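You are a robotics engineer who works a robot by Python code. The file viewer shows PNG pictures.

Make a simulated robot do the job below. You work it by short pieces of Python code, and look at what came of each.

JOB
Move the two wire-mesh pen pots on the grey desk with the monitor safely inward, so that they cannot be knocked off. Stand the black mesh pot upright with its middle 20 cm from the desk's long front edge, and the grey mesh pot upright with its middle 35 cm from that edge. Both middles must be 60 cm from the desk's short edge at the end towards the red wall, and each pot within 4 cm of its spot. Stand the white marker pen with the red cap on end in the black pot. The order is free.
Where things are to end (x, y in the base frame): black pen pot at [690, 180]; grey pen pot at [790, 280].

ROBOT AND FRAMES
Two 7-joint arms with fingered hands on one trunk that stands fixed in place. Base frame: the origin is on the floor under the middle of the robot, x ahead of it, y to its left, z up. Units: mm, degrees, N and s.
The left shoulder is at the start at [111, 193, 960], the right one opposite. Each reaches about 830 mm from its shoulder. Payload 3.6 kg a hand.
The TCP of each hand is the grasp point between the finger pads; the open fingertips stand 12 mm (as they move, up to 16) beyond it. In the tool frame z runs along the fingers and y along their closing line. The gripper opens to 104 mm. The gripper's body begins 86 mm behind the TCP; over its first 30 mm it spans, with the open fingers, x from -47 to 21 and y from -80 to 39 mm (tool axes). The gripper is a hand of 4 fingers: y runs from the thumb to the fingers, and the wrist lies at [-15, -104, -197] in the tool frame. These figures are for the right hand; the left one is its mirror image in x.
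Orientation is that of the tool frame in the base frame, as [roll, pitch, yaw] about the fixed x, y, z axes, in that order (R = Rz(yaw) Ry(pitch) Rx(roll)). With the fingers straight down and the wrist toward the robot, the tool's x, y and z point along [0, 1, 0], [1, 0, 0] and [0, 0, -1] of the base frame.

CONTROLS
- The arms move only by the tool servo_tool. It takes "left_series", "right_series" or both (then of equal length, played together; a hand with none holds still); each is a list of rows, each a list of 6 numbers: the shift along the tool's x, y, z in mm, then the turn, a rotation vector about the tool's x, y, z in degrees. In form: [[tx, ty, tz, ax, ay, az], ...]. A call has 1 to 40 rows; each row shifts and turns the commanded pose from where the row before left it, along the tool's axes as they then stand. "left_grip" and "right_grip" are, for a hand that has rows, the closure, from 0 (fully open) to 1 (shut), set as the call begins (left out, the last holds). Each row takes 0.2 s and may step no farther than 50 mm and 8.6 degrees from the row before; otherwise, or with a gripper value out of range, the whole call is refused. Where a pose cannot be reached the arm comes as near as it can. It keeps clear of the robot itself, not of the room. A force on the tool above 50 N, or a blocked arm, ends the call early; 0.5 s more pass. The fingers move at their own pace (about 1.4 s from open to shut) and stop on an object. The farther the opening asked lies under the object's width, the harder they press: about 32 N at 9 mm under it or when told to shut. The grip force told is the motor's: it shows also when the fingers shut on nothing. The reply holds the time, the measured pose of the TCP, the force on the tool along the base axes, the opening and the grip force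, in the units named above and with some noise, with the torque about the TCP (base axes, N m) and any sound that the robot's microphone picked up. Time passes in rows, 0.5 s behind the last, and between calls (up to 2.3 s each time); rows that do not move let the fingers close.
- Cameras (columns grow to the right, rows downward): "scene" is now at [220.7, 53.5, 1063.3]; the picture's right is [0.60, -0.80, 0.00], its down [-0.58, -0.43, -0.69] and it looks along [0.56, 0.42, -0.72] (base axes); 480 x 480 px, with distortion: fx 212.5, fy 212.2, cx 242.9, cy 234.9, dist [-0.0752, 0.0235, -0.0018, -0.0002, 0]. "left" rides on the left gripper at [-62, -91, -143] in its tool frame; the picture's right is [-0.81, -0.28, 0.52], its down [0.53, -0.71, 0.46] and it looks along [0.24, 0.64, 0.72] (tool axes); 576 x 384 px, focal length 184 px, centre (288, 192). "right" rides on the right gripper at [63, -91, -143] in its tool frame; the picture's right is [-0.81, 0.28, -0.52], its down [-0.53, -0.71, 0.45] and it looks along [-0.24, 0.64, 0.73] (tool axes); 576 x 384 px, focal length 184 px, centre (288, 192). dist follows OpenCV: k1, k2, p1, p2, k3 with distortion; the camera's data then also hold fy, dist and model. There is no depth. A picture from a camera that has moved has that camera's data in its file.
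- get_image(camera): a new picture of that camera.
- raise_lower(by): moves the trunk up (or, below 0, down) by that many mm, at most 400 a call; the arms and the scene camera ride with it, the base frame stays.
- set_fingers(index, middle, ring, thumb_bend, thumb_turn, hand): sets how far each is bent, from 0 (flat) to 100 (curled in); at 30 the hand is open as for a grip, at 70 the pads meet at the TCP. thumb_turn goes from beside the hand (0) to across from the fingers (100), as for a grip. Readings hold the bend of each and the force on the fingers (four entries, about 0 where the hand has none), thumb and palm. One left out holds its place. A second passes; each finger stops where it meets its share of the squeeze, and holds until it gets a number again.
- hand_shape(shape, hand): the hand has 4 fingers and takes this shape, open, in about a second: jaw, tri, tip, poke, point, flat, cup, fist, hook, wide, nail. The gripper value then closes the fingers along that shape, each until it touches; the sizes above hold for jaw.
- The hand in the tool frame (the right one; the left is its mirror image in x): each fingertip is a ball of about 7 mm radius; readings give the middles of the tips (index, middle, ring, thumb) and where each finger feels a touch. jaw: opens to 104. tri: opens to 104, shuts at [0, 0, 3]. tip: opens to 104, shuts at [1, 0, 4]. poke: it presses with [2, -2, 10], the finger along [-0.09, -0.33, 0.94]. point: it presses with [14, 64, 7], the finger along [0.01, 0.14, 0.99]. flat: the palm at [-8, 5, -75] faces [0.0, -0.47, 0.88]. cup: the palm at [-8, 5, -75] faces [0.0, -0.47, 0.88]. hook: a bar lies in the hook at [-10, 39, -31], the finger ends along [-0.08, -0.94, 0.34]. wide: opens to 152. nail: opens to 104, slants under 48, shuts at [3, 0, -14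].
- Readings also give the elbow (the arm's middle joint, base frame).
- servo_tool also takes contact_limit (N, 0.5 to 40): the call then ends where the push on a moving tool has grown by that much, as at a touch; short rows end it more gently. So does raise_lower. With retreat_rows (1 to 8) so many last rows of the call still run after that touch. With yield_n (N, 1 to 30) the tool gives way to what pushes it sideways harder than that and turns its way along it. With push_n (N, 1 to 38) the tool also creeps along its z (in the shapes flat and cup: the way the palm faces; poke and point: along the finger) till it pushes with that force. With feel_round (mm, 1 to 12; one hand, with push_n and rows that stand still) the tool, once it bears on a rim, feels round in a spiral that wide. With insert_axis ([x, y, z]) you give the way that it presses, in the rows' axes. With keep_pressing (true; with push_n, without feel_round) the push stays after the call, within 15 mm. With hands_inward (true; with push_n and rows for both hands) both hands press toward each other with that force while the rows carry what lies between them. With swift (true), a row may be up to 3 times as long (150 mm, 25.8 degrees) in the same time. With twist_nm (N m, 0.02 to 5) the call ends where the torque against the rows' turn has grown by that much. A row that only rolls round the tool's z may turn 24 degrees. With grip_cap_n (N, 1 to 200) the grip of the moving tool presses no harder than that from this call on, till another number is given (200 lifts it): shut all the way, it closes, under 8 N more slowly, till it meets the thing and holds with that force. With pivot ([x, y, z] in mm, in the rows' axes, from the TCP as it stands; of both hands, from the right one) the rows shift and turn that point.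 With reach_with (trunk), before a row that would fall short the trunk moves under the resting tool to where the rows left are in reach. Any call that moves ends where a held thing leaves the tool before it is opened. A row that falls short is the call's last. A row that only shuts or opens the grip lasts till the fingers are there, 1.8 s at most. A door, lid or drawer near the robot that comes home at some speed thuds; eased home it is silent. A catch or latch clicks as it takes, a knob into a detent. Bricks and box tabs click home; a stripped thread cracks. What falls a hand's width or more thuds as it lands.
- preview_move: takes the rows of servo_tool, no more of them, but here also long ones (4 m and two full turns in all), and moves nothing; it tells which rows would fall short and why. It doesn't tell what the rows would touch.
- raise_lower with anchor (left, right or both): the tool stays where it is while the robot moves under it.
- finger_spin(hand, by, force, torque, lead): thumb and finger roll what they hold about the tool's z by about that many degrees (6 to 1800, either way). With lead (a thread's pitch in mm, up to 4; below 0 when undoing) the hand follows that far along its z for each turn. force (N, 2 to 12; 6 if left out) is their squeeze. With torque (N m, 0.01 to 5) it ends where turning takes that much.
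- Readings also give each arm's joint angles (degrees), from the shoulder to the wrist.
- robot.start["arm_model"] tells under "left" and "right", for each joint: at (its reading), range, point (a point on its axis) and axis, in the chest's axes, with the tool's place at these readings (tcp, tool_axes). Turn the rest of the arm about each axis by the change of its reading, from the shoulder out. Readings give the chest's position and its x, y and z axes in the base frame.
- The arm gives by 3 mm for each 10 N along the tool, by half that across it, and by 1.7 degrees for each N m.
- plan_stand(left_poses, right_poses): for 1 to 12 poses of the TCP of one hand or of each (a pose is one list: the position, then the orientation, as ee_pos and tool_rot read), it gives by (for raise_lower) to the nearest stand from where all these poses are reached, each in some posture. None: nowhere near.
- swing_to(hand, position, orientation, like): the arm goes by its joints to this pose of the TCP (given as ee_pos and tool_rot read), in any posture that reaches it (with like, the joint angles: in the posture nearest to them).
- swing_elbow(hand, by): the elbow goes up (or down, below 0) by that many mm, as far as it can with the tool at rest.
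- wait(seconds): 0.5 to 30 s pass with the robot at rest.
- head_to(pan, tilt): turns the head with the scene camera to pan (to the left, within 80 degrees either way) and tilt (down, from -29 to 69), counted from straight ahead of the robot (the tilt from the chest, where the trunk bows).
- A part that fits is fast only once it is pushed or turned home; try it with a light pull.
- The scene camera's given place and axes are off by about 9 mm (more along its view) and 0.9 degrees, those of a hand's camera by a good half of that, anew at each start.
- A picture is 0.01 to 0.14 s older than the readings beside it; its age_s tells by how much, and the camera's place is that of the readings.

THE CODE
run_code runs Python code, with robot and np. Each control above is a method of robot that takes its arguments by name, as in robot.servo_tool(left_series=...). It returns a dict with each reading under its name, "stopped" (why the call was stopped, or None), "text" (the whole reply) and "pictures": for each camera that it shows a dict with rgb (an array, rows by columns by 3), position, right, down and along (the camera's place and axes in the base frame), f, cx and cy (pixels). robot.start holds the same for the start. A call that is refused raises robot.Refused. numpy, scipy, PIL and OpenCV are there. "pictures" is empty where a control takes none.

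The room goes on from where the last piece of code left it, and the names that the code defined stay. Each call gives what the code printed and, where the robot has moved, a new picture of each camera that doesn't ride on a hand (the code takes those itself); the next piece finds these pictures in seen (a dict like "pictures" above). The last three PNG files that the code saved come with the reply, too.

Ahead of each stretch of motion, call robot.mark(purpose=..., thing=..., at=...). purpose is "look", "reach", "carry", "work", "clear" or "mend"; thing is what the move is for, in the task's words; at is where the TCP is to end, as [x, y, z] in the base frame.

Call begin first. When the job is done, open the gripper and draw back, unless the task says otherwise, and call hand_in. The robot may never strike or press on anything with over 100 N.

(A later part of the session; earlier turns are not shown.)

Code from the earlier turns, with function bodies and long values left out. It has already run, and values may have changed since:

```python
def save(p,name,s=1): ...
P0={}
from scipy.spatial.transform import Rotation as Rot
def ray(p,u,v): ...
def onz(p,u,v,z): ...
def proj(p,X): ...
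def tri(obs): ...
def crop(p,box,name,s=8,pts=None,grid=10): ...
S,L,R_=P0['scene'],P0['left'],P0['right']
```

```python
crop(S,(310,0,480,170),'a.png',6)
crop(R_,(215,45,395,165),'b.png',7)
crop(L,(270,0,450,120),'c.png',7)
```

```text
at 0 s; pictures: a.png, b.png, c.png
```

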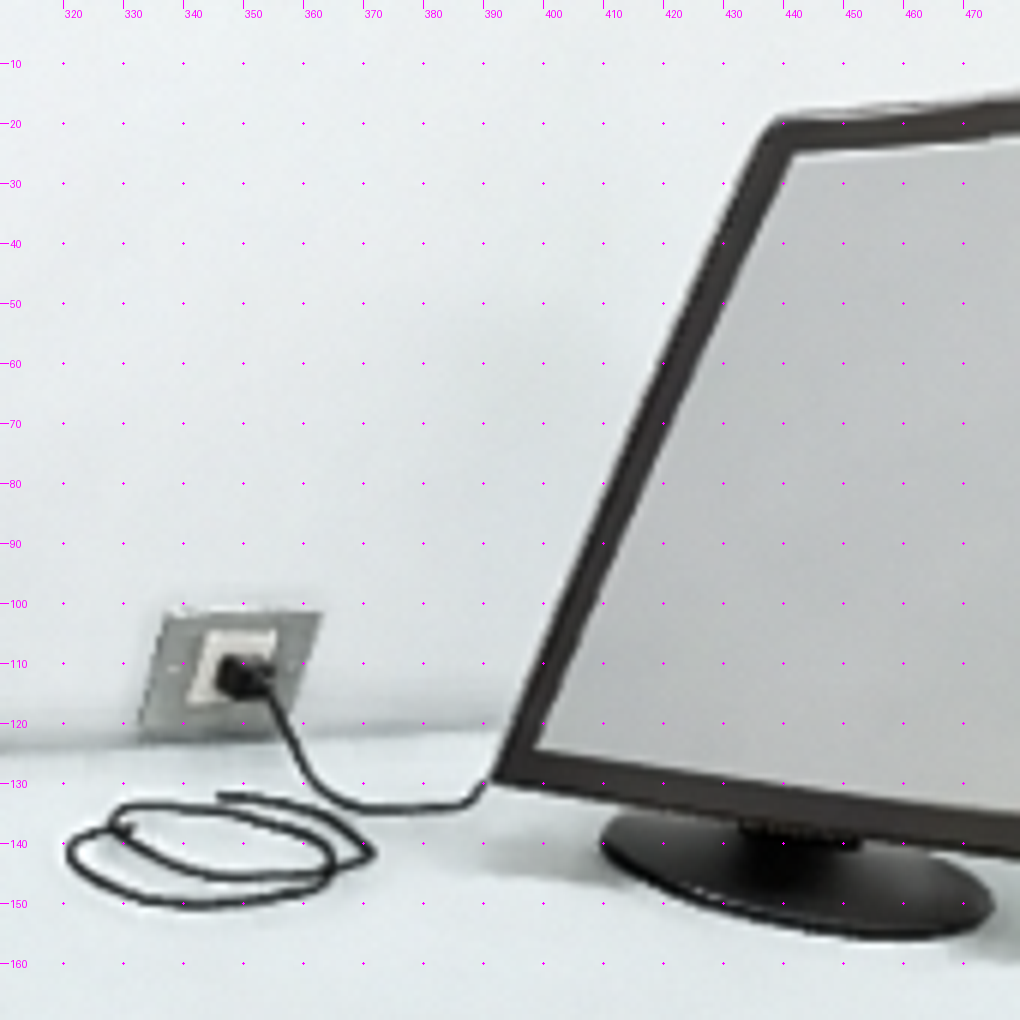

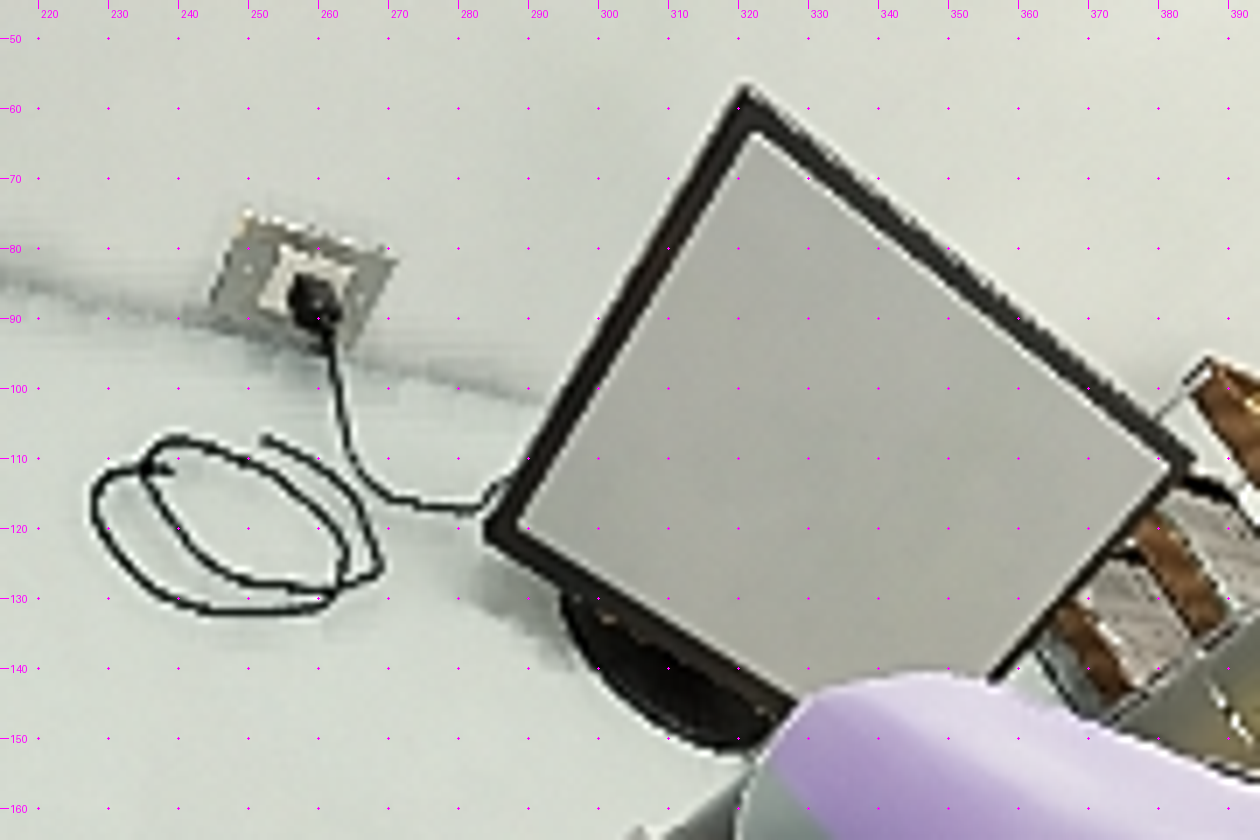

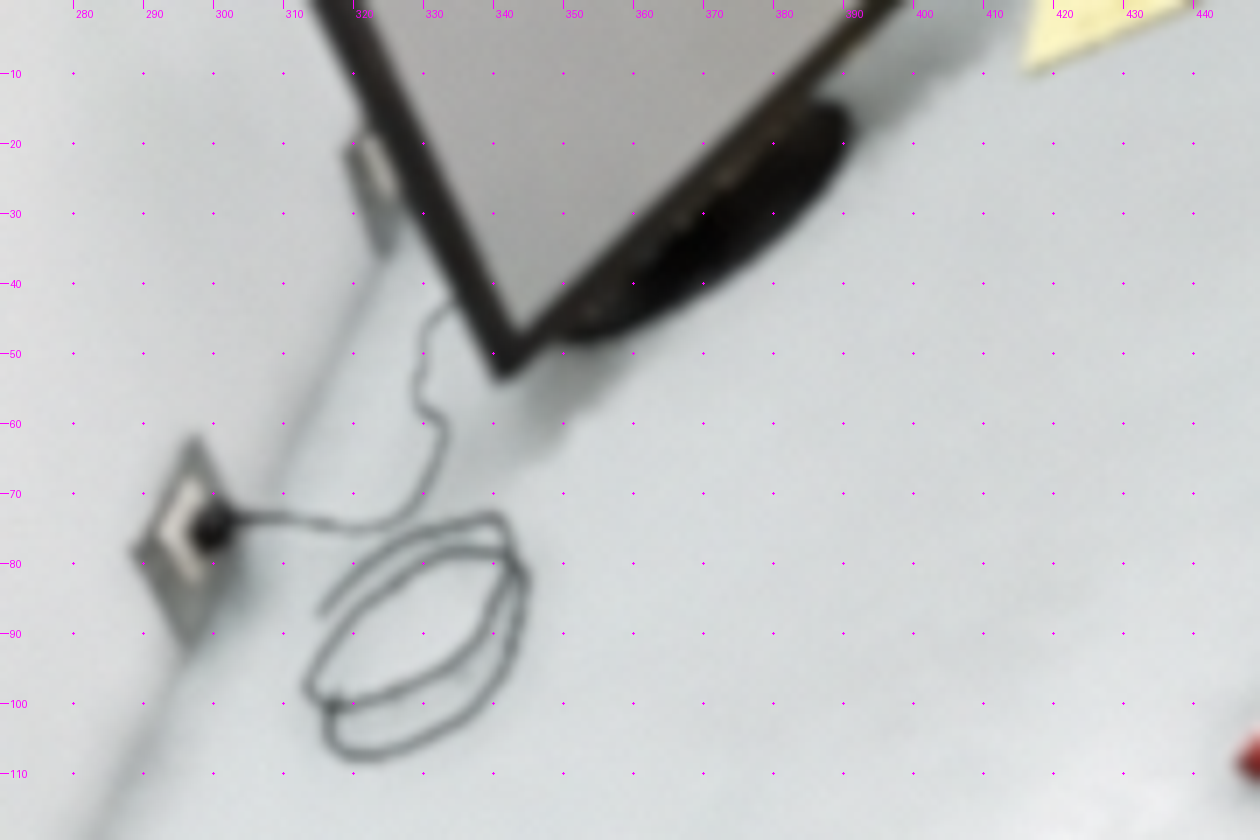

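```python
from scipy.optimize import least_squares
def corr(p,c):
    # c: 3 shifts along the camera's axes, 3 turns (deg) about them
    M=np.stack([p['right'],p['down'],p['along']],1)
    M2=M@Rot.from_rotvec(np.radians(c[3:6])).as_matrix()
    q=dict(p);q['position']=np.array(p['position'])+M@c[:3];q['right'],q['down'],q['along']=M2.T
    return q
pics={'S':('scene',S),'L':('left',L),'R':('right',R_)}
feat={
'plug':{'S':(358.5,219),'L':(450.7,107.5),'R':(237.7,213.4)},
'capstart':{'S':(401.5,224.5),'L':(473.7,78.9),'R':(264.7,217.5)},
'capend':{'S':(425,227.5),'L':(485,66.3),'R':(277.3,219.3)},
'pad1':{'S':(220.3,193.3),'L':(383.6,199.5),'R':(97.3,196)},
'pad2':{'S':(233.5,220.3),'L':(436,198.3),'R':(114,234.5)},
'pad3':{'S':(158.5,207.8),'L':(383.6,262.3)},
'pad4':{'S':(162.7,239.3),'L':(445.5,270.3)},
'brim':{'S':(78.5,168.7),'L':(291.5,331.5)},
'bbot':{'S':(99,201.5),'L':(312.5,327)},
'grim':{'S':(104.3,147.5),'L':(258.5,292)},
'plan1':{'S':(236,177),'L':(356,181.3),'R':(121,166)},
'plan2':{'S':(247,215),'L':(426.7,185.8)},
'plan3':{'S':(148.8,228),'L':(411.8,280.7)},
'plan4':{'S':(157,186),'L':(335.7,254.5)},
'glue':{'S':(230.5,115.5),'L':(277,156.5),'R':(113.7,69.5)},
'blue':{'S':(204,127.5),'R':(65.3,79.3)},
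'teal':{'S':(119.5,123.5),'L':(214.5,263.7)},
'scr1':{'S':(398.3,124.3),'L':(343.2,47),'R':(288.2,119.3)},
'scr2':{'S':(441.7,25),'R':(322.3,63.2)},
'cab1':{'S':(345.8,132),'L':(315.3,87.5),'R':(252,107.2)},
'cab2':{'S':(371.7,141.7),'L':(340.3,73.3),'R':(268.8,125.8)},
'cab3':{'S':(329.3,138),'L':(316.8,101),'R':(235.3,111.3)},
'sock1':{'S':(363.2,101.5),'L':(297.3,61.5),'R':(271.3,81.5)},
'sock2':{'S':(337,101.3),'L':(288,78.5),'R':(249.5,74.8)},
}
camn=['scene','left','right']
def solve(extra=None,show=True):
    names=list(feat)
    X0=np.array([tri([(pics[k][1],*uv) for k,uv in feat[n].items()])[0] for n in names])
    def unpack(x): return {c:x[6*i:6*i+6] for i,c in enumerate(camn)},x[18],dict(zip(names,x[19:].reshape(-1,3)))
    def res(x):
        C,zd,X=unpack(x);r=[]
        r+=list(C['scene']/np.array([4.5,4.5,7,.55,.55,.55]))
        for c in camn[1:]: r+=list(C[c]/np.array([2.7,2.7,4,.33,.33,.33]))
        Q={k:corr(p,C[c]) for k,(c,p) in pics.items()}
        for n in names:
            for k,uv in feat[n].items(): r+=list((proj(Q[k],X[n])[0]-uv)/0.6)
        for n in['plug','capstart','capend']: r.append((X[n][2]-zd-9)/1.5)
        for n in['cab1','cab2','cab3']: r.append((X[n][2]-zd-3)/2)
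        r.append((X['bbot'][2]-zd-3)/2)
        for n in['pad2','pad3','pad4']: r.append((X[n][2]-X['pad1'][2])/1)
        for n in['plan2','plan3','plan4']: r.append((X[n][2]-X['plan1'][2])/1)
        r+=list((X['brim']-X['bbot'])[:2]/1.5)
        if extra: r+=list(extra(Q,zd,X))
        return np.array(r)
    s=least_squares(res,np.r_[np.zeros(18),768,X0.ravel()],loss='soft_l1')
    C,zd,X=unpack(s.x)
    if show:
        print('cost',s.cost,'zd',zd,'sd',np.sqrt(np.linalg.inv(s.jac.T@s.jac)[18,18]))
        for c in C: print(c,np.round(C[c],2).tolist())
        Q={k:corr(p,C[c]) for k,(c,p) in pics.items()}
        for n in names: print(n,X[n],[round(float(np.linalg.norm(proj(Q[k],X[n])[0]-uv)),1) for k,uv in feat[n].items()])
    return C,zd,X
C,zd,X=solve()
Sc,Lc,Rc=corr(S,C['scene']),corr(L,C['left']),corr(R_,C['right'])
print('front edge')
for p,uv in [(Sc,(340,253.3)),(Sc,(439,238.6)),(Sc,(145,278.5)),(Sc,(289,260.5)),(Lc,(499,52)),(Lc,(493,124)),(Lc,(472,380)),(Rc,(243,238.7)),(Rc,(292,223.3))]: print(onz(p,*uv,zd))
print('short edge')
for p,uv in [(Lc,(250,315)),(Lc,(271,333)),(Lc,(301,359)),(Lc,(329,383)),(Sc,(40,259)),(Sc,(47,249)),(Sc,(77,203))]: print(onz(p,*uv,zd))
```

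```text
cost 11.951675276304837 zd 763.2986646666608 sd 7.6977600325819635
scene [-1.19, 1.84, 0.63, -0.21, -0.49, 0.79]
left [0.83, -0.62, 3.96, -0.18, 0.11, -0.02]
right [0.23, -0.67, -6.9, -0.0, -0.02, -0.06]
plug [617.1  57.9 770.9] [0.5, 0.4, 0.1]
capstart [649.5 -20.6 772.8] [0.3, 0.8, 0.3]
capend [667.2 -61.2 772.5] [0.4, 0.5, 0.4]
pad1 [481.9 311.5 804.8] [0.7, 0.1, 0.4]
pad2 [434.3 239.6 804.7] [0.1, 0.1, 0.1]
pad3 [376.2 380.6 805. ] [0.4, 0.3]
pad4 [329.  307.5 804.5] [0.5, 0.3]
brim [330.3 572.9 853.2] [0.1, 0.1]
bbot [330.8 572.8 766.2] [0.2, 0.1]
grim [416.  627.9 853.1] [0.7, 0.5]
plan1 [560.5 333.  798.3] [0.2, 0.1, 0.1]
plan2 [466.  232.5 798.4] [0.0, 0.0]
plan3 [334.4 357.9 798. ] [0.4, 0.2]
plan4 [428.6 456.4 798.6] [0.3, 0.2]
glue [722.2 474.3 871.8] [0.6, 0.9, 0.2]
blue [639.  500.9 856.2] [0.1, 0.0]
teal [531.9 751.6 855.4] [0.0, 0.0]
scr1 [1092.2   76.8  827. ] [0.2, 0.1, 0.2]
scr2 [1154.7   89.6 1052. ] [0.1, 0.2]
cab1 [1093.5  231.2  766.5] [0.1, 0.0, 0.1]
cab2 [1056.6  129.3  767.3] [0.4, 0.3, 0.1]
cab3 [1002.7  263.7  766. ] [0.6, 0.1, 0.6]
sock1 [1231.5  228.9  842.9] [0.2, 0.1, 0.2]
sock2 [1147.4  305.4  847.2] [0.3, 0.2, 0.3]
front edge
[511.4  58.3 763.3]
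[662.8 -92.  763.3]
[270.  300.4 763.3]
[443.4 126.  763.3]
[ 687.2 -113.7  763.3]
[528.9  44.7 763.3]
[207.4 366.  763.3]
[561.9  10.  763.3]
[ 690.4 -117.6  763.3]
short edge
[403.7 732.2 763.3]
[350.4 678.9 763.3]
[290.2 619.1 763.3]
[246.5 575.3 763.3]
[172.9 499.2 763.3]
[191.2 515.7 763.3]
[296.5 619.2 763.3]
at 0 s; pictures: none, as the robot has not moved
```

```python
def circ(c,r,z,n=40):
    a=np.linspace(0,2*np.pi,n,endpoint=False); return np.stack([c[0]+r*np.cos(a),c[1]+r*np.sin(a),np.full(n,z)],1)
pts=np.vstack([circ(X['brim'],40,853),circ(X['brim'],38,765),circ(X['grim'],40,853),circ(X['grim'],38,765)])
crop(Sc,(30,105,170,265),'a.png',7,pts=proj(Sc,pts),grid=0)
crop(Lc,(190,250,410,384),'b.png',6,pts=proj(Lc,pts),grid=0)
for uv in [(279,353),(272,383),(275,353),(268,383)]:
    q=onz(Lc,*uv,0);print('wall foot',q,(q[1]-q[0]-328)/1.414)
for uv in [(125,362),(119,400),(104,479)]:
    q=onz(Sc,*uv,0);print('scene floor',q,(q[1]-q[0]-328)/1.414)
print('white box',tri([(Sc,73,125.5),(Lc,215.5,315)]),tri([(Sc,91,122),(Lc,220.5,292)]),tri([(Sc,97,115.5),(Lc,207,281)]),tri([(Sc,82,116.5),(Lc,198,298)]))
print('clips',tri([(Sc,82,204.7),(Lc,339,345)]),tri([(Sc,72.5,227),(Lc,381,368)]))
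print('mug',onz(Sc,164.5,132.7,860),onz(Sc,171,163,zd))
print('tape',tri([(Sc,222,144.5),(Rc,100,116)]),tri([(Sc,253,152),(Rc,146,134),(Lc,331,158)]),onz(Rc,148,155.5,zd),onz(Rc,153,148,zd))
```

```text
wall foot [ 331.  1188.6    0. ] 374.56680262845447
wall foot [ 219.2 1272.3    0. ] 512.8341374454152
wall foot [ 337.9 1216.5    0. ] 389.366666266526
wall foot [ 224.7 1299.7    0. ] 528.2904058751096
scene floor [ 66.6 630.5   0. ] 166.79860051614673
scene floor [-31.4 524.7   0. ] 161.30310376131743
scene floor [-178.7  368.5    0. ] 155.00037005744275
white box (array([398.8, 705.3, 897.2]), [0.2, 0.2]) (array([435.9, 689.6, 897.1]), [0.1, 0.1]) (array([472.9, 730.1, 897. ]), [1.3, 1.3]) (array([446.3, 757.4, 897.8]), [2.2, 2.2])
clips (array([289.6, 515.6, 809.7]), [1.5, 1.5]) (array([248.4, 466.4, 807.1]), [2.0, 2.0])
mug [548.7 555.5 860. ] [559.5 579.1 763.3]
tape (array([620.8, 423.2, 833.4]), [0.3, 0.3]) (array([653. , 349.4, 818.9]), [1.4, 0.6, 1.5]) [636.3 332.8 763.3] [663.5 340.3 763.3]
at 0 s; pictures: a.png, b.png
```

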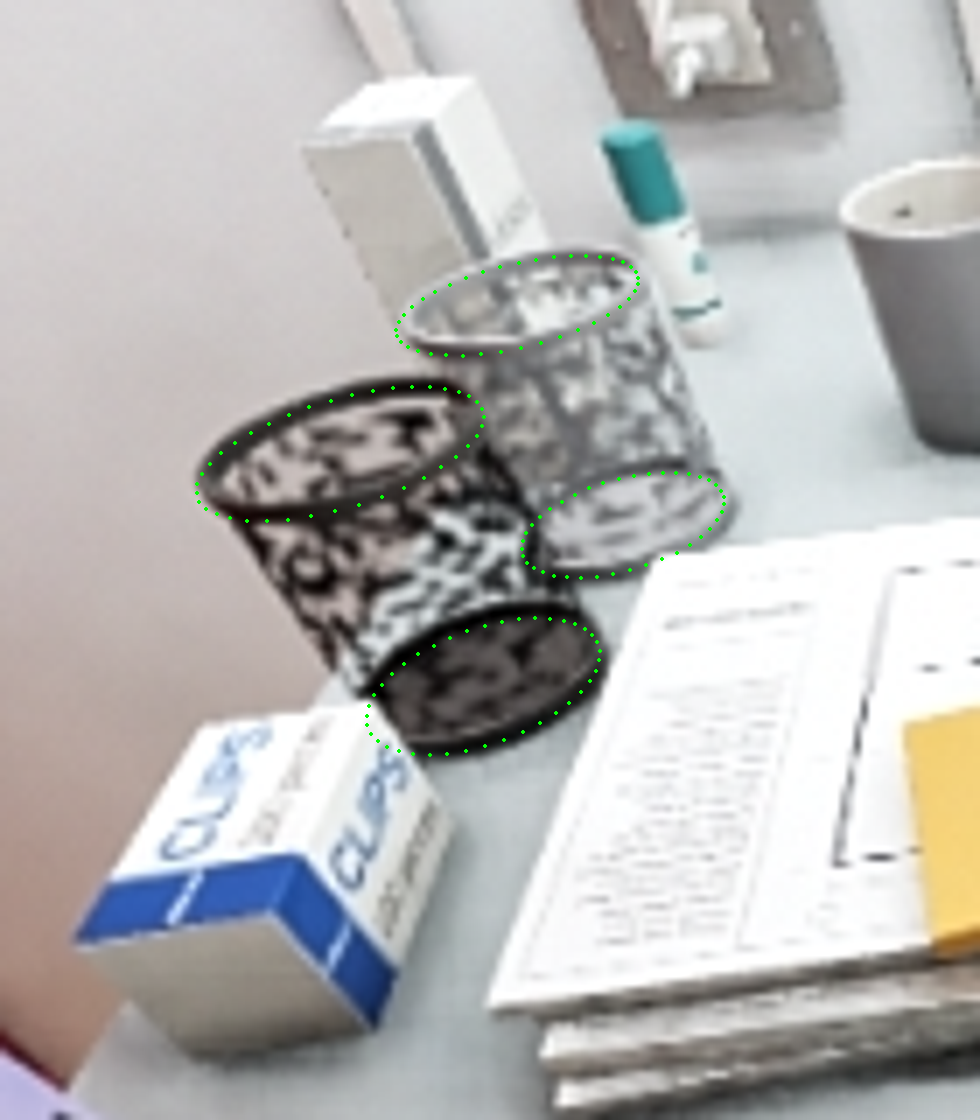

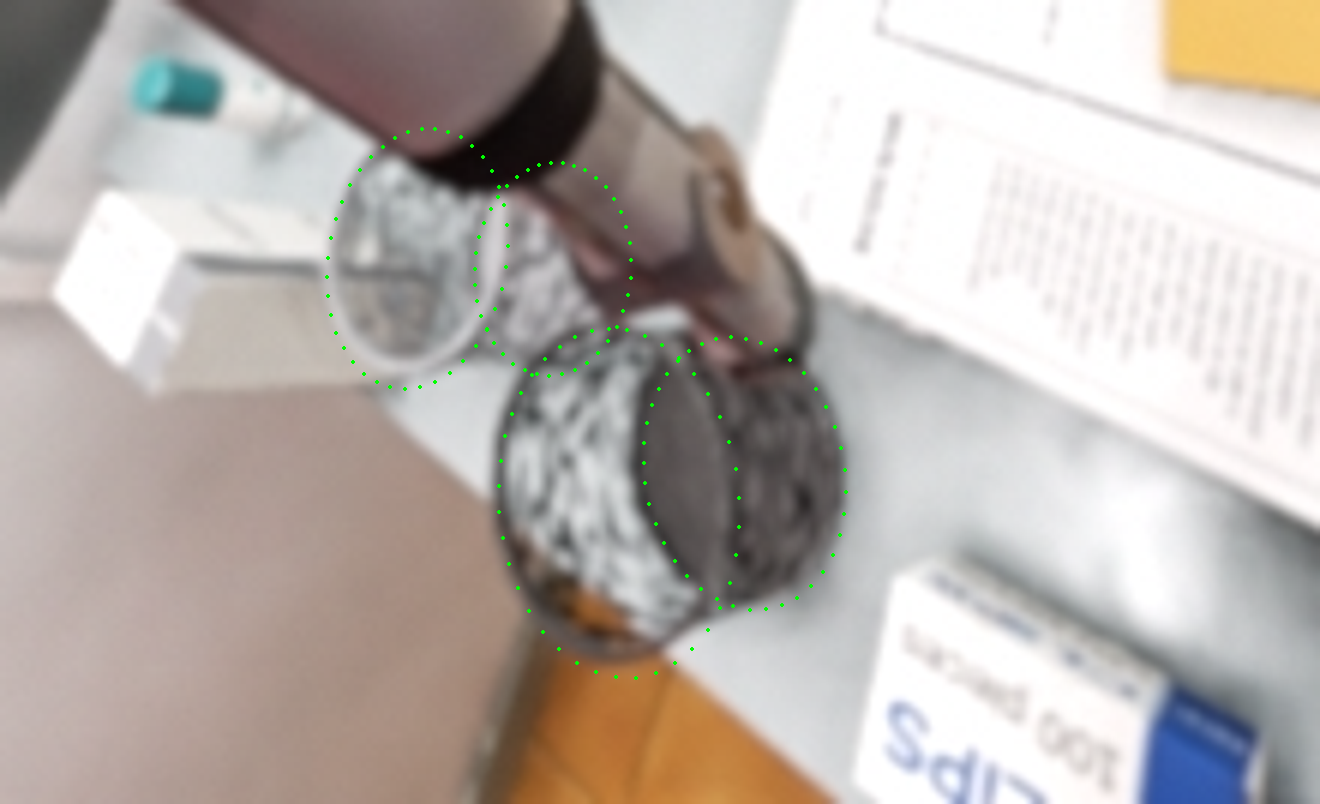

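```python
def Rm(rpy): return Rot.from_euler('xyz',rpy,degrees=True).as_matrix()
def rpy(R): return Rot.from_matrix(R).as_euler('xyz',degrees=True)
def down(h): # fingers down, closing line (thumb to fingers) along heading h
    return Rot.from_euler('z',h,degrees=True).as_matrix()@np.array([[0,1,0],[1,0,0],[0,0,-1.]])
st=robot.start
def tips(r,h): return np.array(r[h+'_ee_pos'])+np.array(r[h+'_fingertips'])@Rm(r[h+'_tool_rot']).T
print(proj(Sc,tips(st,'left')),proj(S,tips(st,'left')))
crop(Sc,(0,0,150,60),'a.png',8,pts=proj(Sc,tips(st,'left')))
crop(Lc,(230,140,350,330),'b.png',5,pts=proj(Lc,tips(st,'left')))
crop(Rc,(230,140,350,330),'c.png',5,pts=proj(Rc,tips(st,'right')))
def rows_from(poses):
    out=[]
    for (p0,R0),(p1,R1) in zip(poses[:-1],poses[1:]):
        out.append(list(map(float,np.r_[R0.T@(p1-p0),np.degrees(Rot.from_matrix(R0.T@R1).as_rotvec())])))
    return out
cur={h:(np.array(st[h+'_ee_pos']),Rm(st[h+'_tool_rot'])) for h in('left','right')}
A=lambda *a:np.array(a,float)
seq=[cur['left'],(A(331,573,920),down(90)),(A(331,573,828),down(90)),(A(331,573,920),down(90)),(A(688,178,900),down(5)),(A(688,178,828),down(5)),(A(688,178,920),down(5)),(A(418,628,940),down(5)),(A(418,628,828),down(5)),(A(418,628,960),down(5)),(A(792,282,940),down(5)),(A(792,282,828),down(5))]
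r=robot.preview_move(left_series=rows_from(seq));print(r['text'])
```

```text
[[128.   34.9]
 [122.5  35.7]
 [115.7  32.3]
 [ 29.9  37.8]] [[128.3  35.5]
 [122.8  36.1]
 [116.1  32.6]
 [ 29.2  36.6]]
left hand would fall short: row 10, 11 (row 10: joint 2 at its end (1 is at the shoulder); short by 52.0 mm and 0.0 degrees; another posture of the arm reaches the last pose; with reach_with the robot looks for a place from which the rows are in reach)
left fingertips at the last pose, as now bent (base frame): [[850.0, 281.0, 825.0], [849.0, 298.0, 824.0], [849.0, 315.0, 828.0], [733.0, 277.0, 826.0]]
at 0 s; pictures: scene, a.png, b.png, c.png
```

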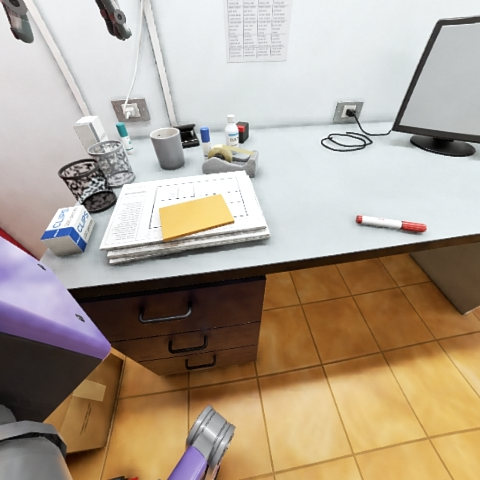

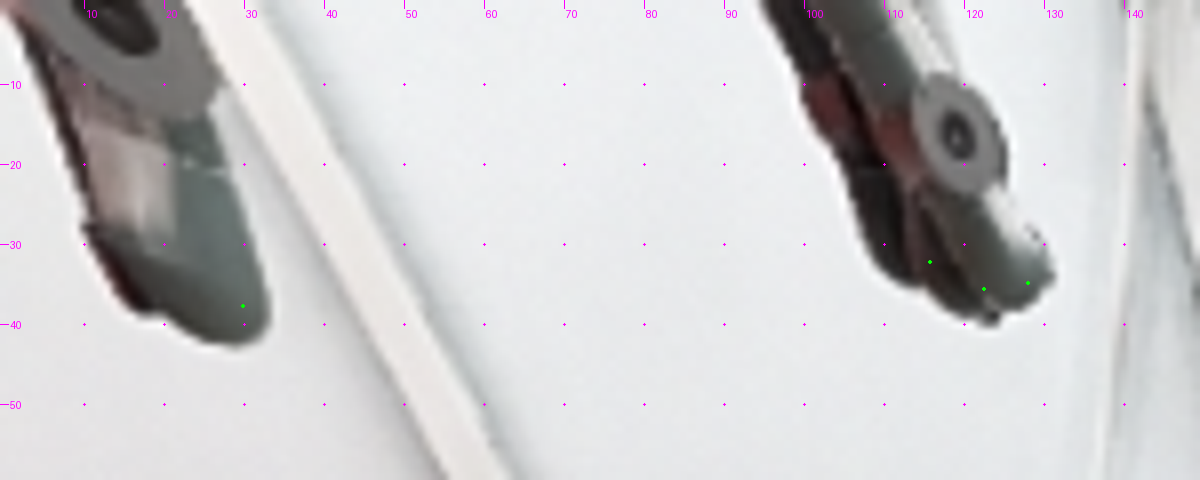

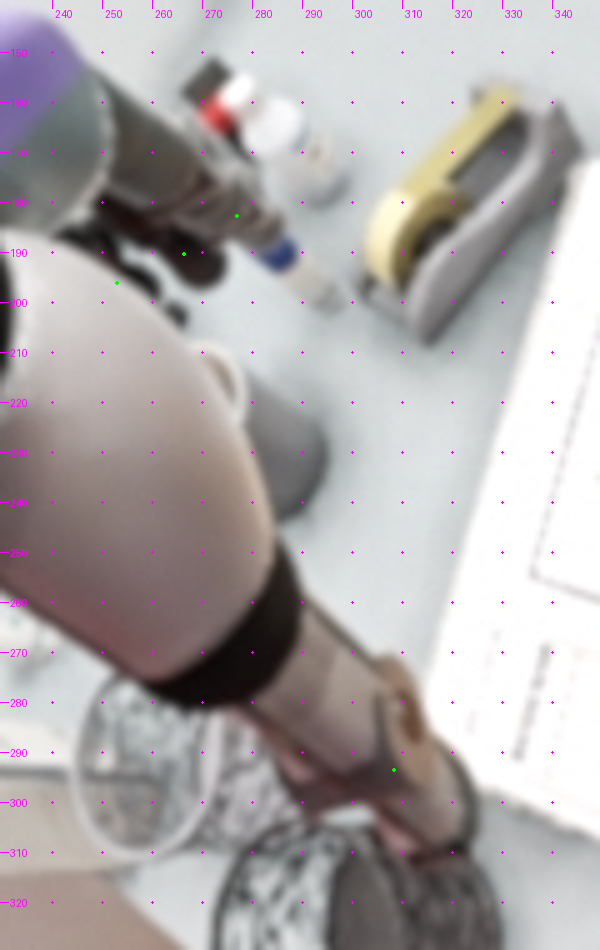

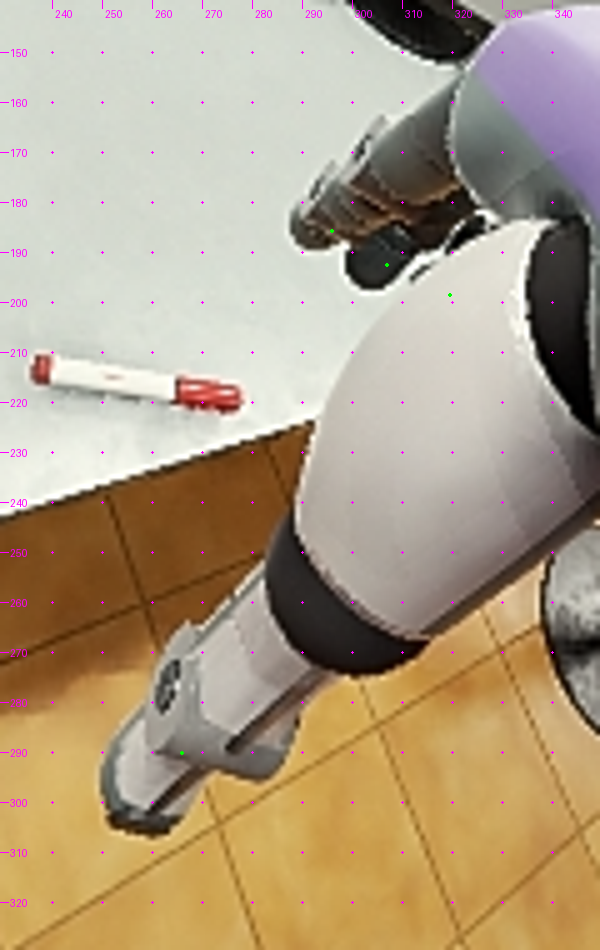

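```python
AM=st['arm_model']
def fk(h,q,r):
    m=AM[h];R=np.eye(3);t=np.zeros(3);P=[]
    for i in range(7):
        pt=np.array(m['point'][i]);ax=np.array(m['axis'][i]);ax=ax/np.linalg.norm(ax)
        P.append(R@pt+t)
        Ri=Rot.from_rotvec(ax*np.radians(q[i]-m['at'][i])).as_matrix()
        t=R@(pt-Ri@pt)+t;R=R@Ri
    Cx=np.array(r['chest axes']).T;c0=np.array(r['chest position'])
    return Cx@(R@np.array(m['tcp'])+t)+c0,Cx@R@np.array(m['tool_axes']).T,np.array([Cx@p+c0 for p in P])
print(fk('left',st['left_joint angles'],st)); print(fk('right',st['right_joint angles'],st))
def iks(h,p,R,r,n=30,seed=0):
    rg=np.array(AM[h]['range']);rng=np.random.default_rng(seed);out=[]
    def res(q):
        a,B,_=fk(h,q,r);return np.r_[a-p,200*Rot.from_matrix(R.T@B).as_rotvec()]
    for i in range(n):
        s=least_squares(res,rng.uniform(rg[:,0],rg[:,1]),bounds=(rg[:,0],rg[:,1]),max_nfev=60)
        if s.cost<1: out.append(s.x)
    return out
for p,hh in[(A(792,282,828),5),(A(331,573,828),90)]:
    print(p)
    for q in sorted(iks('left',p,down(hh),st,16),key=lambda q:q[0]): print(q,fk('left',q,st)[2][3])
for z,hh in[(900,5),(870,5),(870,15),(870,-10)]:
    s2=seq[:10]+[(A(640,290,950),down(hh)),(A(790,280,z),down(hh)),(A(790,280,828),down(hh))]
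    print(z,hh,robot.preview_move(left_series=rows_from(s2))['text'][:260])
print(robot.plan_stand(left_poses=[list(map(float,np.r_[p,rpy(R)])) for p,R in seq[1:]])['text'])
```

```text
(array([ 388.6,  433.5, 1057.6]), array([[ 0.,  1., -0.],
       [ 1., -0.,  0.],
       [ 0., -0., -1.]]), array([[ 112.1,  125. ,  960.1],
       [ 112.1,  193. ,  960.1],
       [ 111.1,  286. ,  970.5],
       [ 124.8,  500.6, 1018.9],
       [ 177.7,  502.8, 1099.8],
       [ 284.1,  448.5, 1254.9],
       [ 317.2,  448.5, 1210.9]]))
(array([ 454.7,   38.6, 1110.1]), array([[ 0.,  1.,  0.],
       [ 1., -0., -0.],
       [-0.,  0., -1.]]), array([[ 112.1, -124.2,  960.1],
       [ 112.1, -192.2,  960.1],
       [ 185.6, -209.5, 1015.4],
       [ 353.6, -223.7, 1157.2],
       [ 368.2, -148.8, 1216.6],
       [ 350.1,   23.9, 1307.2],
       [ 383.2,   23.8, 1263.3]]))
[792. 282. 828.]
[125.1  24.2 -51.8  38.4  49.7 -71.5  12.5] [406.7 299.7 952.7]
[ 126.6   25.1  -57.3   38.3 -125.8   70.1 -166.3] [405.5 303.1 958.1]
[129.7  26.6 -68.2  38.4  63.  -67.2  15.6] [403.4 308.2 969.1]
[ 132.6   27.4  -77.7   38.3 -109.4   64.5 -163.2] [401.8 311.  979.4]
[139.6  27.5 -99.8  38.4  88.5 -57.9  18.3] [ 399.   311.5 1003.5]
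[141.2  -8.5 104.7  38.3 -90.4 -57.2 -28.3] [ 420.5  174.9 1013.1]
[143.2  -7.8 111.3  38.3  83.3  54.9 151.8] [ 419.2  177.4 1020.9]
[ 152.    -0.5  147.    38.  -136.4  -44.   -20.7] [ 410.9  206.1 1053.8]
[331. 573. 828.]
[ 44.7 147.  -44.5 120.5  88.5 -45.7 109.6] [ 112.7  380.3 1211.4]
[ 44.9 147.  -44.7 120.9  87.8 -45.5 110.2] [ 111.9  380.3 1211.4]
[100.5 114.4 -57.5 120.5  66.2 -94.4  98.4] [  27.1  487.3 1026.4]
[ 128.6  109.8  -76.1  120.5 -120.8  105.3  -87.3] [ 33.4 496.2 969.1]
[ 169.6   -1.6  105.8  120.5 -100.5  -26.1  -30.6] [ 358.3  212.4 1153.1]
[170.   -1.5 106.1 120.5  79.1  25.7 149.6] [ 357.1  213.  1154.6]
900 5 left hand would fall short: row 11, 12 (row 11: joint 2 at its end (1 is at the shoulder); short by 35.0 mm and 0.0 degrees; another posture of the arm reaches the last pose; with reach_with the robot looks for a place from which the rows are in reach)
left fi
870 5 left hand would fall short: row 11, 12 (row 11: joint 2 at its end (1 is at the shoulder); short by 29.0 mm and 0.0 degrees; another posture of the arm reaches the last pose; with reach_with the robot looks for a place from which the rows are in reach)
left fi
870 15 left hand would fall short: row 11, 12 (row 11: joint 2 at its end (1 is at the shoulder); short by 33.0 mm and 0.0 degrees; another posture of the arm reaches the last pose; with reach_with the robot looks for a place from which the rows are in reach)
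left fi
870 -10 left hand would fall short: row 11, 12 (row 11: joint 2 at its end (1 is at the shoulder); short by 29.0 mm and 0.0 degrees; another posture of the arm reaches the last pose; with reach_with the robot looks for a place from which the rows are in reach)
left fi
by: None
at 0 s; pictures: scene
```

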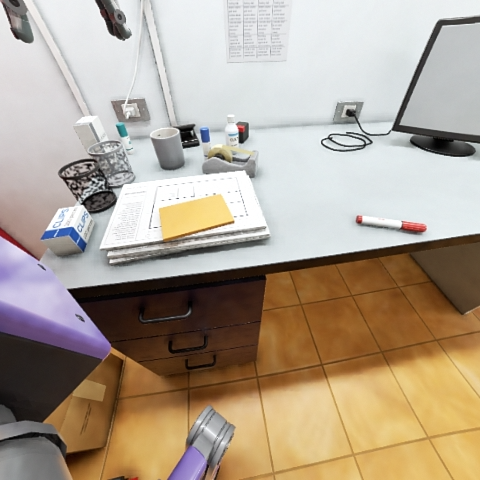

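```python
def pl(p,R): return list(map(float,np.r_[p,rpy(R)]))
def tcp_for_wrist(w,R,h='left'): return w-R@A(15 if h=='left' else -15,-104,-197)
Rf=Rot.from_euler('y',-45,degrees=True).as_matrix()@down(0)
for x in (300,450,550,600,650,690):
    out=[]
    for z in (1050,1150,1250,1350,1450,1550,1650):
        r=robot.plan_stand(left_poses=[pl(tcp_for_wrist(A(x,230,z),Rf),Rf)])
        out.append(r.get('by'))
    print(x,out)
print(robot.plan_stand(left_poses=[pl(A(331,573,828),down(90)),pl(A(418,628,828),down(5)),pl(A(790,280,828),down(5)),pl(A(790,280,880),down(5))])['text'])
```

```text
300 [-100.0, 0.0, 0.0, 0.0, 100.0, 200.0, 300.0]
450 [0.0, 0.0, 0.0, 100.0, 200.0, 300.0, 300.0]
550 [0.0, 0.0, 200.0, 200.0, 300.0, None, None]
600 [0.0, 0.0, 200.0, 200.0, None, None, None]
650 [0.0, 0.0, None, None, None, None, None]
690 [None, None, None, None, None, None, None]
by: None
at 0 s; pictures: scene
```

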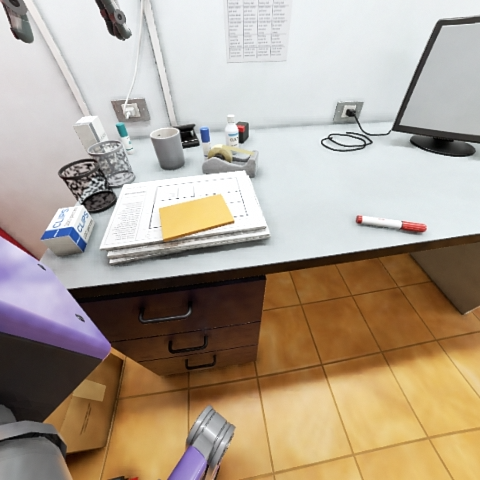

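```python
for hh in(-20,-10):
  for z in (930,):
    s3=[cur['left'],(A(418,628,z),down(hh)),(A(418,628,828),down(hh)),(A(418,628,900),down(hh)),(A(470,400,915),down(-10)),(A(650,260,910),down(0)),(A(790,280,865),down(5)),(A(790,280,828),down(5))]
    print(hh,z,robot.preview_move(left_series=rows_from(s3))['text'][:260])
def ik_near(h,p,R,r,q0,elbow_z=None):
    rg=np.array(AM[h]['range']);q0=np.clip(np.array(q0,float),rg[:,0]+.01,rg[:,1]-.01)
    def res(q):
        a,B,P=fk(h,q,r);e=[a-p,200*Rot.from_matrix(R.T@B).as_rotvec(),0.003*(q-q0)]
        if elbow_z is not None: e.append([0.1*(P[3][2]-elbow_z)])
        return np.concatenate(e)
    s=least_squares(res,q0,bounds=(rg[:,0],rg[:,1]),max_nfev=100);return s.x,s.cost
for z in(940,828):
  for ez in(900,930,960,990,1020,1050):
    q,c=ik_near('left',A(418,628,z),down(-20),st,[120,70,-20,70,100,-100,10],ez);print(z,ez,q,round(c,2),fk('left',q,st)[2][3])
```

```text
-20 930 every row is in reach
left fingertips at the last pose, as now bent (base frame): [[848.0, 279.0, 825.0], [847.0, 296.0, 824.0], [847.0, 313.0, 828.0], [731.0, 275.0, 826.0]]
-10 930 every row is in reach
left fingertips at the last pose, as now bent (base frame): [[848.0, 279.0, 825.0], [847.0, 296.0, 824.0], [847.0, 313.0, 828.0], [731.0, 275.0, 826.0]]
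940 900 [ 104.2   74.8    3.9   56.1   69.3 -115.   -48. ] 13.73 [196.9 494.6 951.4]
940 930 [ 104.9   74.8    3.1   55.7   69.4 -115.   -48.1] 2.64 [197.1 494.5 952.5]
940 960 [ 105.8   78.5   -5.1   55.4   77.  -111.3  -47. ] 0.02 [183.3 498.2 960. ]
940 990 [ 168.    86.9  -88.    55.4   97.7 -100.   -46.4] 0.05 [148.1 502.9 989.4]
940 1020 [ 170.    86.7  -90.2   55.2   97.9 -100.   -46.6] 4.54 [148.4 502.8 990.3]
940 1050 [ 170.    86.6  -90.2   54.9   97.9 -100.1  -46.7] 17.89 [149.  502.7 990.8]
828 900 [ 170.    97.9 -107.8   66.9  104.8  -83.8  -49.2] 9.6 [106.1 505.9 943.4]
828 930 [ 170.    97.8 -107.9   66.7  104.9  -83.9  -49.3] 1.03 [106.6 505.9 943.8]
828 960 [141.7  97.3 -85.7  66.7 110.8 -80.1 -50.6] 0.04 [101.3 506.2 960.1]
828 990 [ 99.   99.7 -54.   66.7 121.8 -73.8 -53.8] 0.03 [ 95.9 504.5 990. ]
828 1020 [ 75.4 104.2 -41.5  66.7 133.5 -68.2 -58.4] 0.05 [  96.6  500.2 1019.9]
828 1050 [ 60.3 109.5 -38.   66.7 146.7 -63.5 -64.6] 0.07 [ 103.6  493.1 1049.9]
at 0 s; pictures: scene
```

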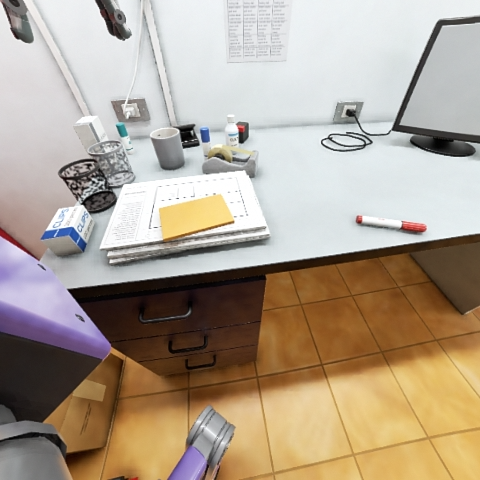

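```python
from scipy.interpolate import PchipInterpolator, CubicSpline
from scipy.spatial.transform import Slerp
from scipy.ndimage import gaussian_filter1d
def path(start,wps,vmax=36,amax=7.0,blend=18,ramp=3,nmin=1):
    """smooth path through waypoints (corners rounded), eased at both ends"""
    W=[start]+list(wps)
    k=vmax/amax
    seg=[max(np.linalg.norm(b[0]-a[0]),k*np.degrees(Rot.from_matrix(a[1].T@b[1]).magnitude()),1e-3) for a,b in zip(W[:-1],W[1:])]
    s=np.r_[0,np.cumsum(seg)];N=max(int(s[-1]),20);u=np.linspace(0,s[-1],N+1)
    Pp=np.stack([np.interp(u,s,[w[0][i] for w in W]) for i in range(3)],1)
    Q=Slerp(s,Rot.from_matrix([w[1] for w in W]))(np.clip(u,0,s[-1])).as_quat()
    for i in range(1,len(Q)):
        if Q[i]@Q[i-1]<0:Q[i]*=-1
    if len(W)>2 and blend:
        def sm(Y):
            m=min(N,int(4*blend));E=np.vstack([2*Y[0]-Y[m:0:-1],Y,2*Y[-1]-Y[-2:-m-2:-1]])
            Z=gaussian_filter1d(E,blend*N/s[-1],axis=0,mode='nearest')[m:m+N+1];Z[0]=Y[0];Z[-1]=Y[-1];return Z
        Pp=sm(Pp);Q=sm(Q)
    n=nmin
    while True:
        w=np.minimum(1,np.minimum(np.arange(1,n+1),np.arange(n,0,-1))/(ramp+.5))
        if w.sum()*vmax>=s[-1]:break
        n+=1
    t=np.cumsum(w)/w.sum()*s[-1]
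    return [start]+[(np.array([np.interp(x,u,Pp[:,i]) for i in range(3)]),Rot.from_quat([np.interp(x,u,Q[:,i]) for i in range(4)]).as_matrix()) for x in t]
def meas(r,h): return np.array(r[h+'_ee_pos'],float),Rm(r[h+'_tool_rot'])
def rep(r,h):
    print('t',r['time'],'stopped',r['stopped'])
    for k in('ee_pos','tool_rot','ft_force','moment','width','grasp_force','bend','finger forces','fingertips','joint angles','elbow'): print(' ',k,r.get(h+'_'+k))
    ex=[k for k in r if k not in st and k!='pictures']
    for k in ex: print(' ',k,r[k])
    print('  chest',r.get('chest position'),'cmd',cur[h][0],rpy(cur[h][1]))
def go(h,wps,pk={},extra=0,**kw):
    global last
    ps=path(cur[h],wps,**pk);rows=rows_from(ps)+[[0.]*6]*extra
    r=robot.servo_tool(**{h+'_series':rows},**kw);last=r
    cur[h]=ps[-1] if not r['stopped'] else meas(r,h)
    rep(r,h);return r
def pv(h,legs):
    ps=[cur[h]]+legs
    print(robot.preview_move(**{h+'_series':rows_from(ps)})['text'][:400])
def shot(c,name=None,s=2):
    p=robot.get_image(camera=c)['pictures'][c]
    if name: save(p,name,s)
    return p
cur['left']=(cur['left'][0],down(0));cur['right']=(cur['right'][0],down(0))
full=[(A(412,590,975),down(-18)),(A(418,628,915),down(-20)),(A(418,628,828),down(-20)),(A(418,628,940),down(-20)),(A(470,420,940),down(-10)),(A(650,260,915),down(0)),(A(790,280,865),down(5)),(A(790,280,828),down(5)),(A(790,280,880),down(5)),(A(700,300,920),down(15)),(A(331,573,915),down(60)),(A(331,573,828),down(60)),(A(331,573,915),down(60)),(A(688,178,880),down(0)),(A(688,178,828),down(0)),(A(688,178,890),down(0)),(A(450,400,1000),down(20))]
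pv('left',full)
robot.mark(purpose='reach',thing='grey mesh pen pot',at=[418,628,915])
r=go('left',full[:2])
L1=shot('left','a.png');S1=shot('scene','b.png')
```

```text
every row is in reach
left fingertips at the last pose, as now bent (base frame): [[506.0, 414.0, 996.0], [501.0, 430.0, 995.0], [496.0, 447.0, 999.0], [394.0, 380.0, 997.0]]
t 2.5 stopped None
  ee_pos [416.4, 628.2, 914.2]
  tool_rot [179.9, 0.2, 70.1]
  ft_force [-0.3, -0.4, 0.6]
  moment [-0.04, -0.03, 0.01]
  width 103.8
  grasp_force 0.1
  bend [30.0, 30.0, 30.0, 30.0, 97.0]
  finger forces [0.1, 0.0, 0.0, 0.0, 0.0, 0.1]
  fingertips [[-5.4, 58.2, 2.8], [10.8, 58.8, 3.6], [28.1, 59.8, -0.1], [0.1, -58.6, 2.8]]
  joint angles [37.0, 89.8, 39.0, 59.1, 99.9, -96.5, -46.4]
  elbow [134.5, 506.5, 975.8]
  left joints allow a turn about the tool's z of [30.0, -190.0]
  chest [96.8, 0.4, 973.0] cmd [418. 628. 915.] [180.   0.  70.]
at 2 s; pictures: scene, a.png, b.png
```

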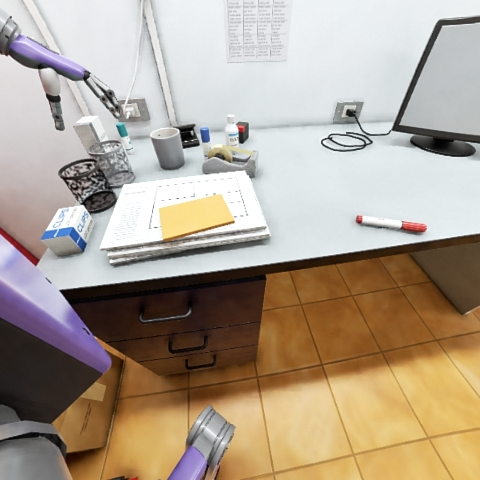

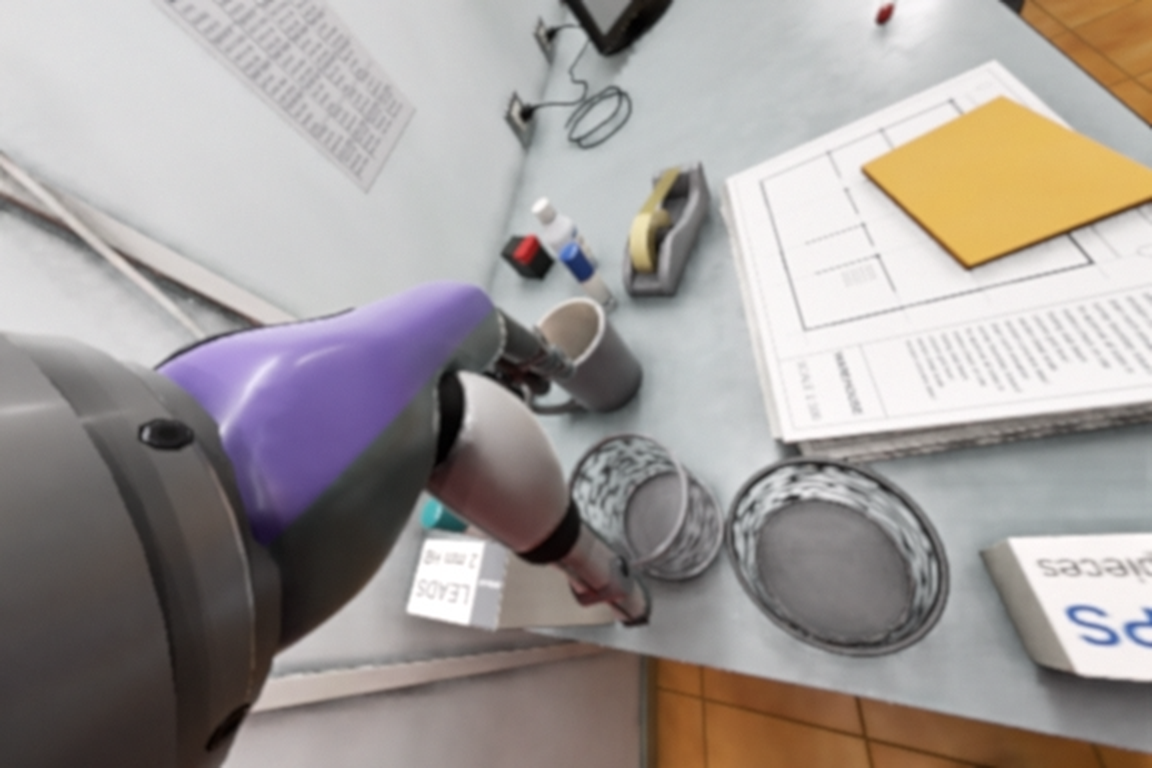

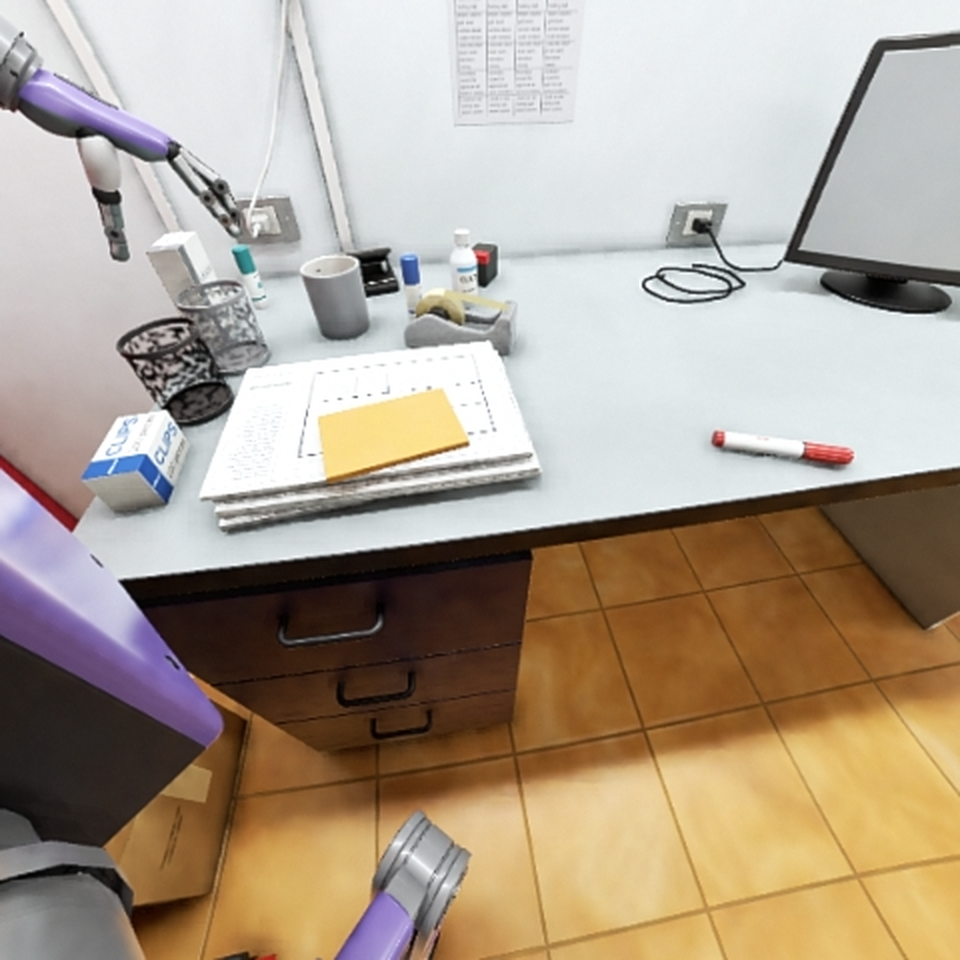

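```python
crop(L1,(270,200,490,340),'a.png',6)
crop(L1,(330,20,576,240),'b.png',5)
crop(corr(S1,C['scene']),(20,40,150,220),'c.png',6,pts=proj(corr(S1,C['scene']),tips(last,'left')))
```

```text
at 2 s; pictures: a.png, b.png, c.png
```

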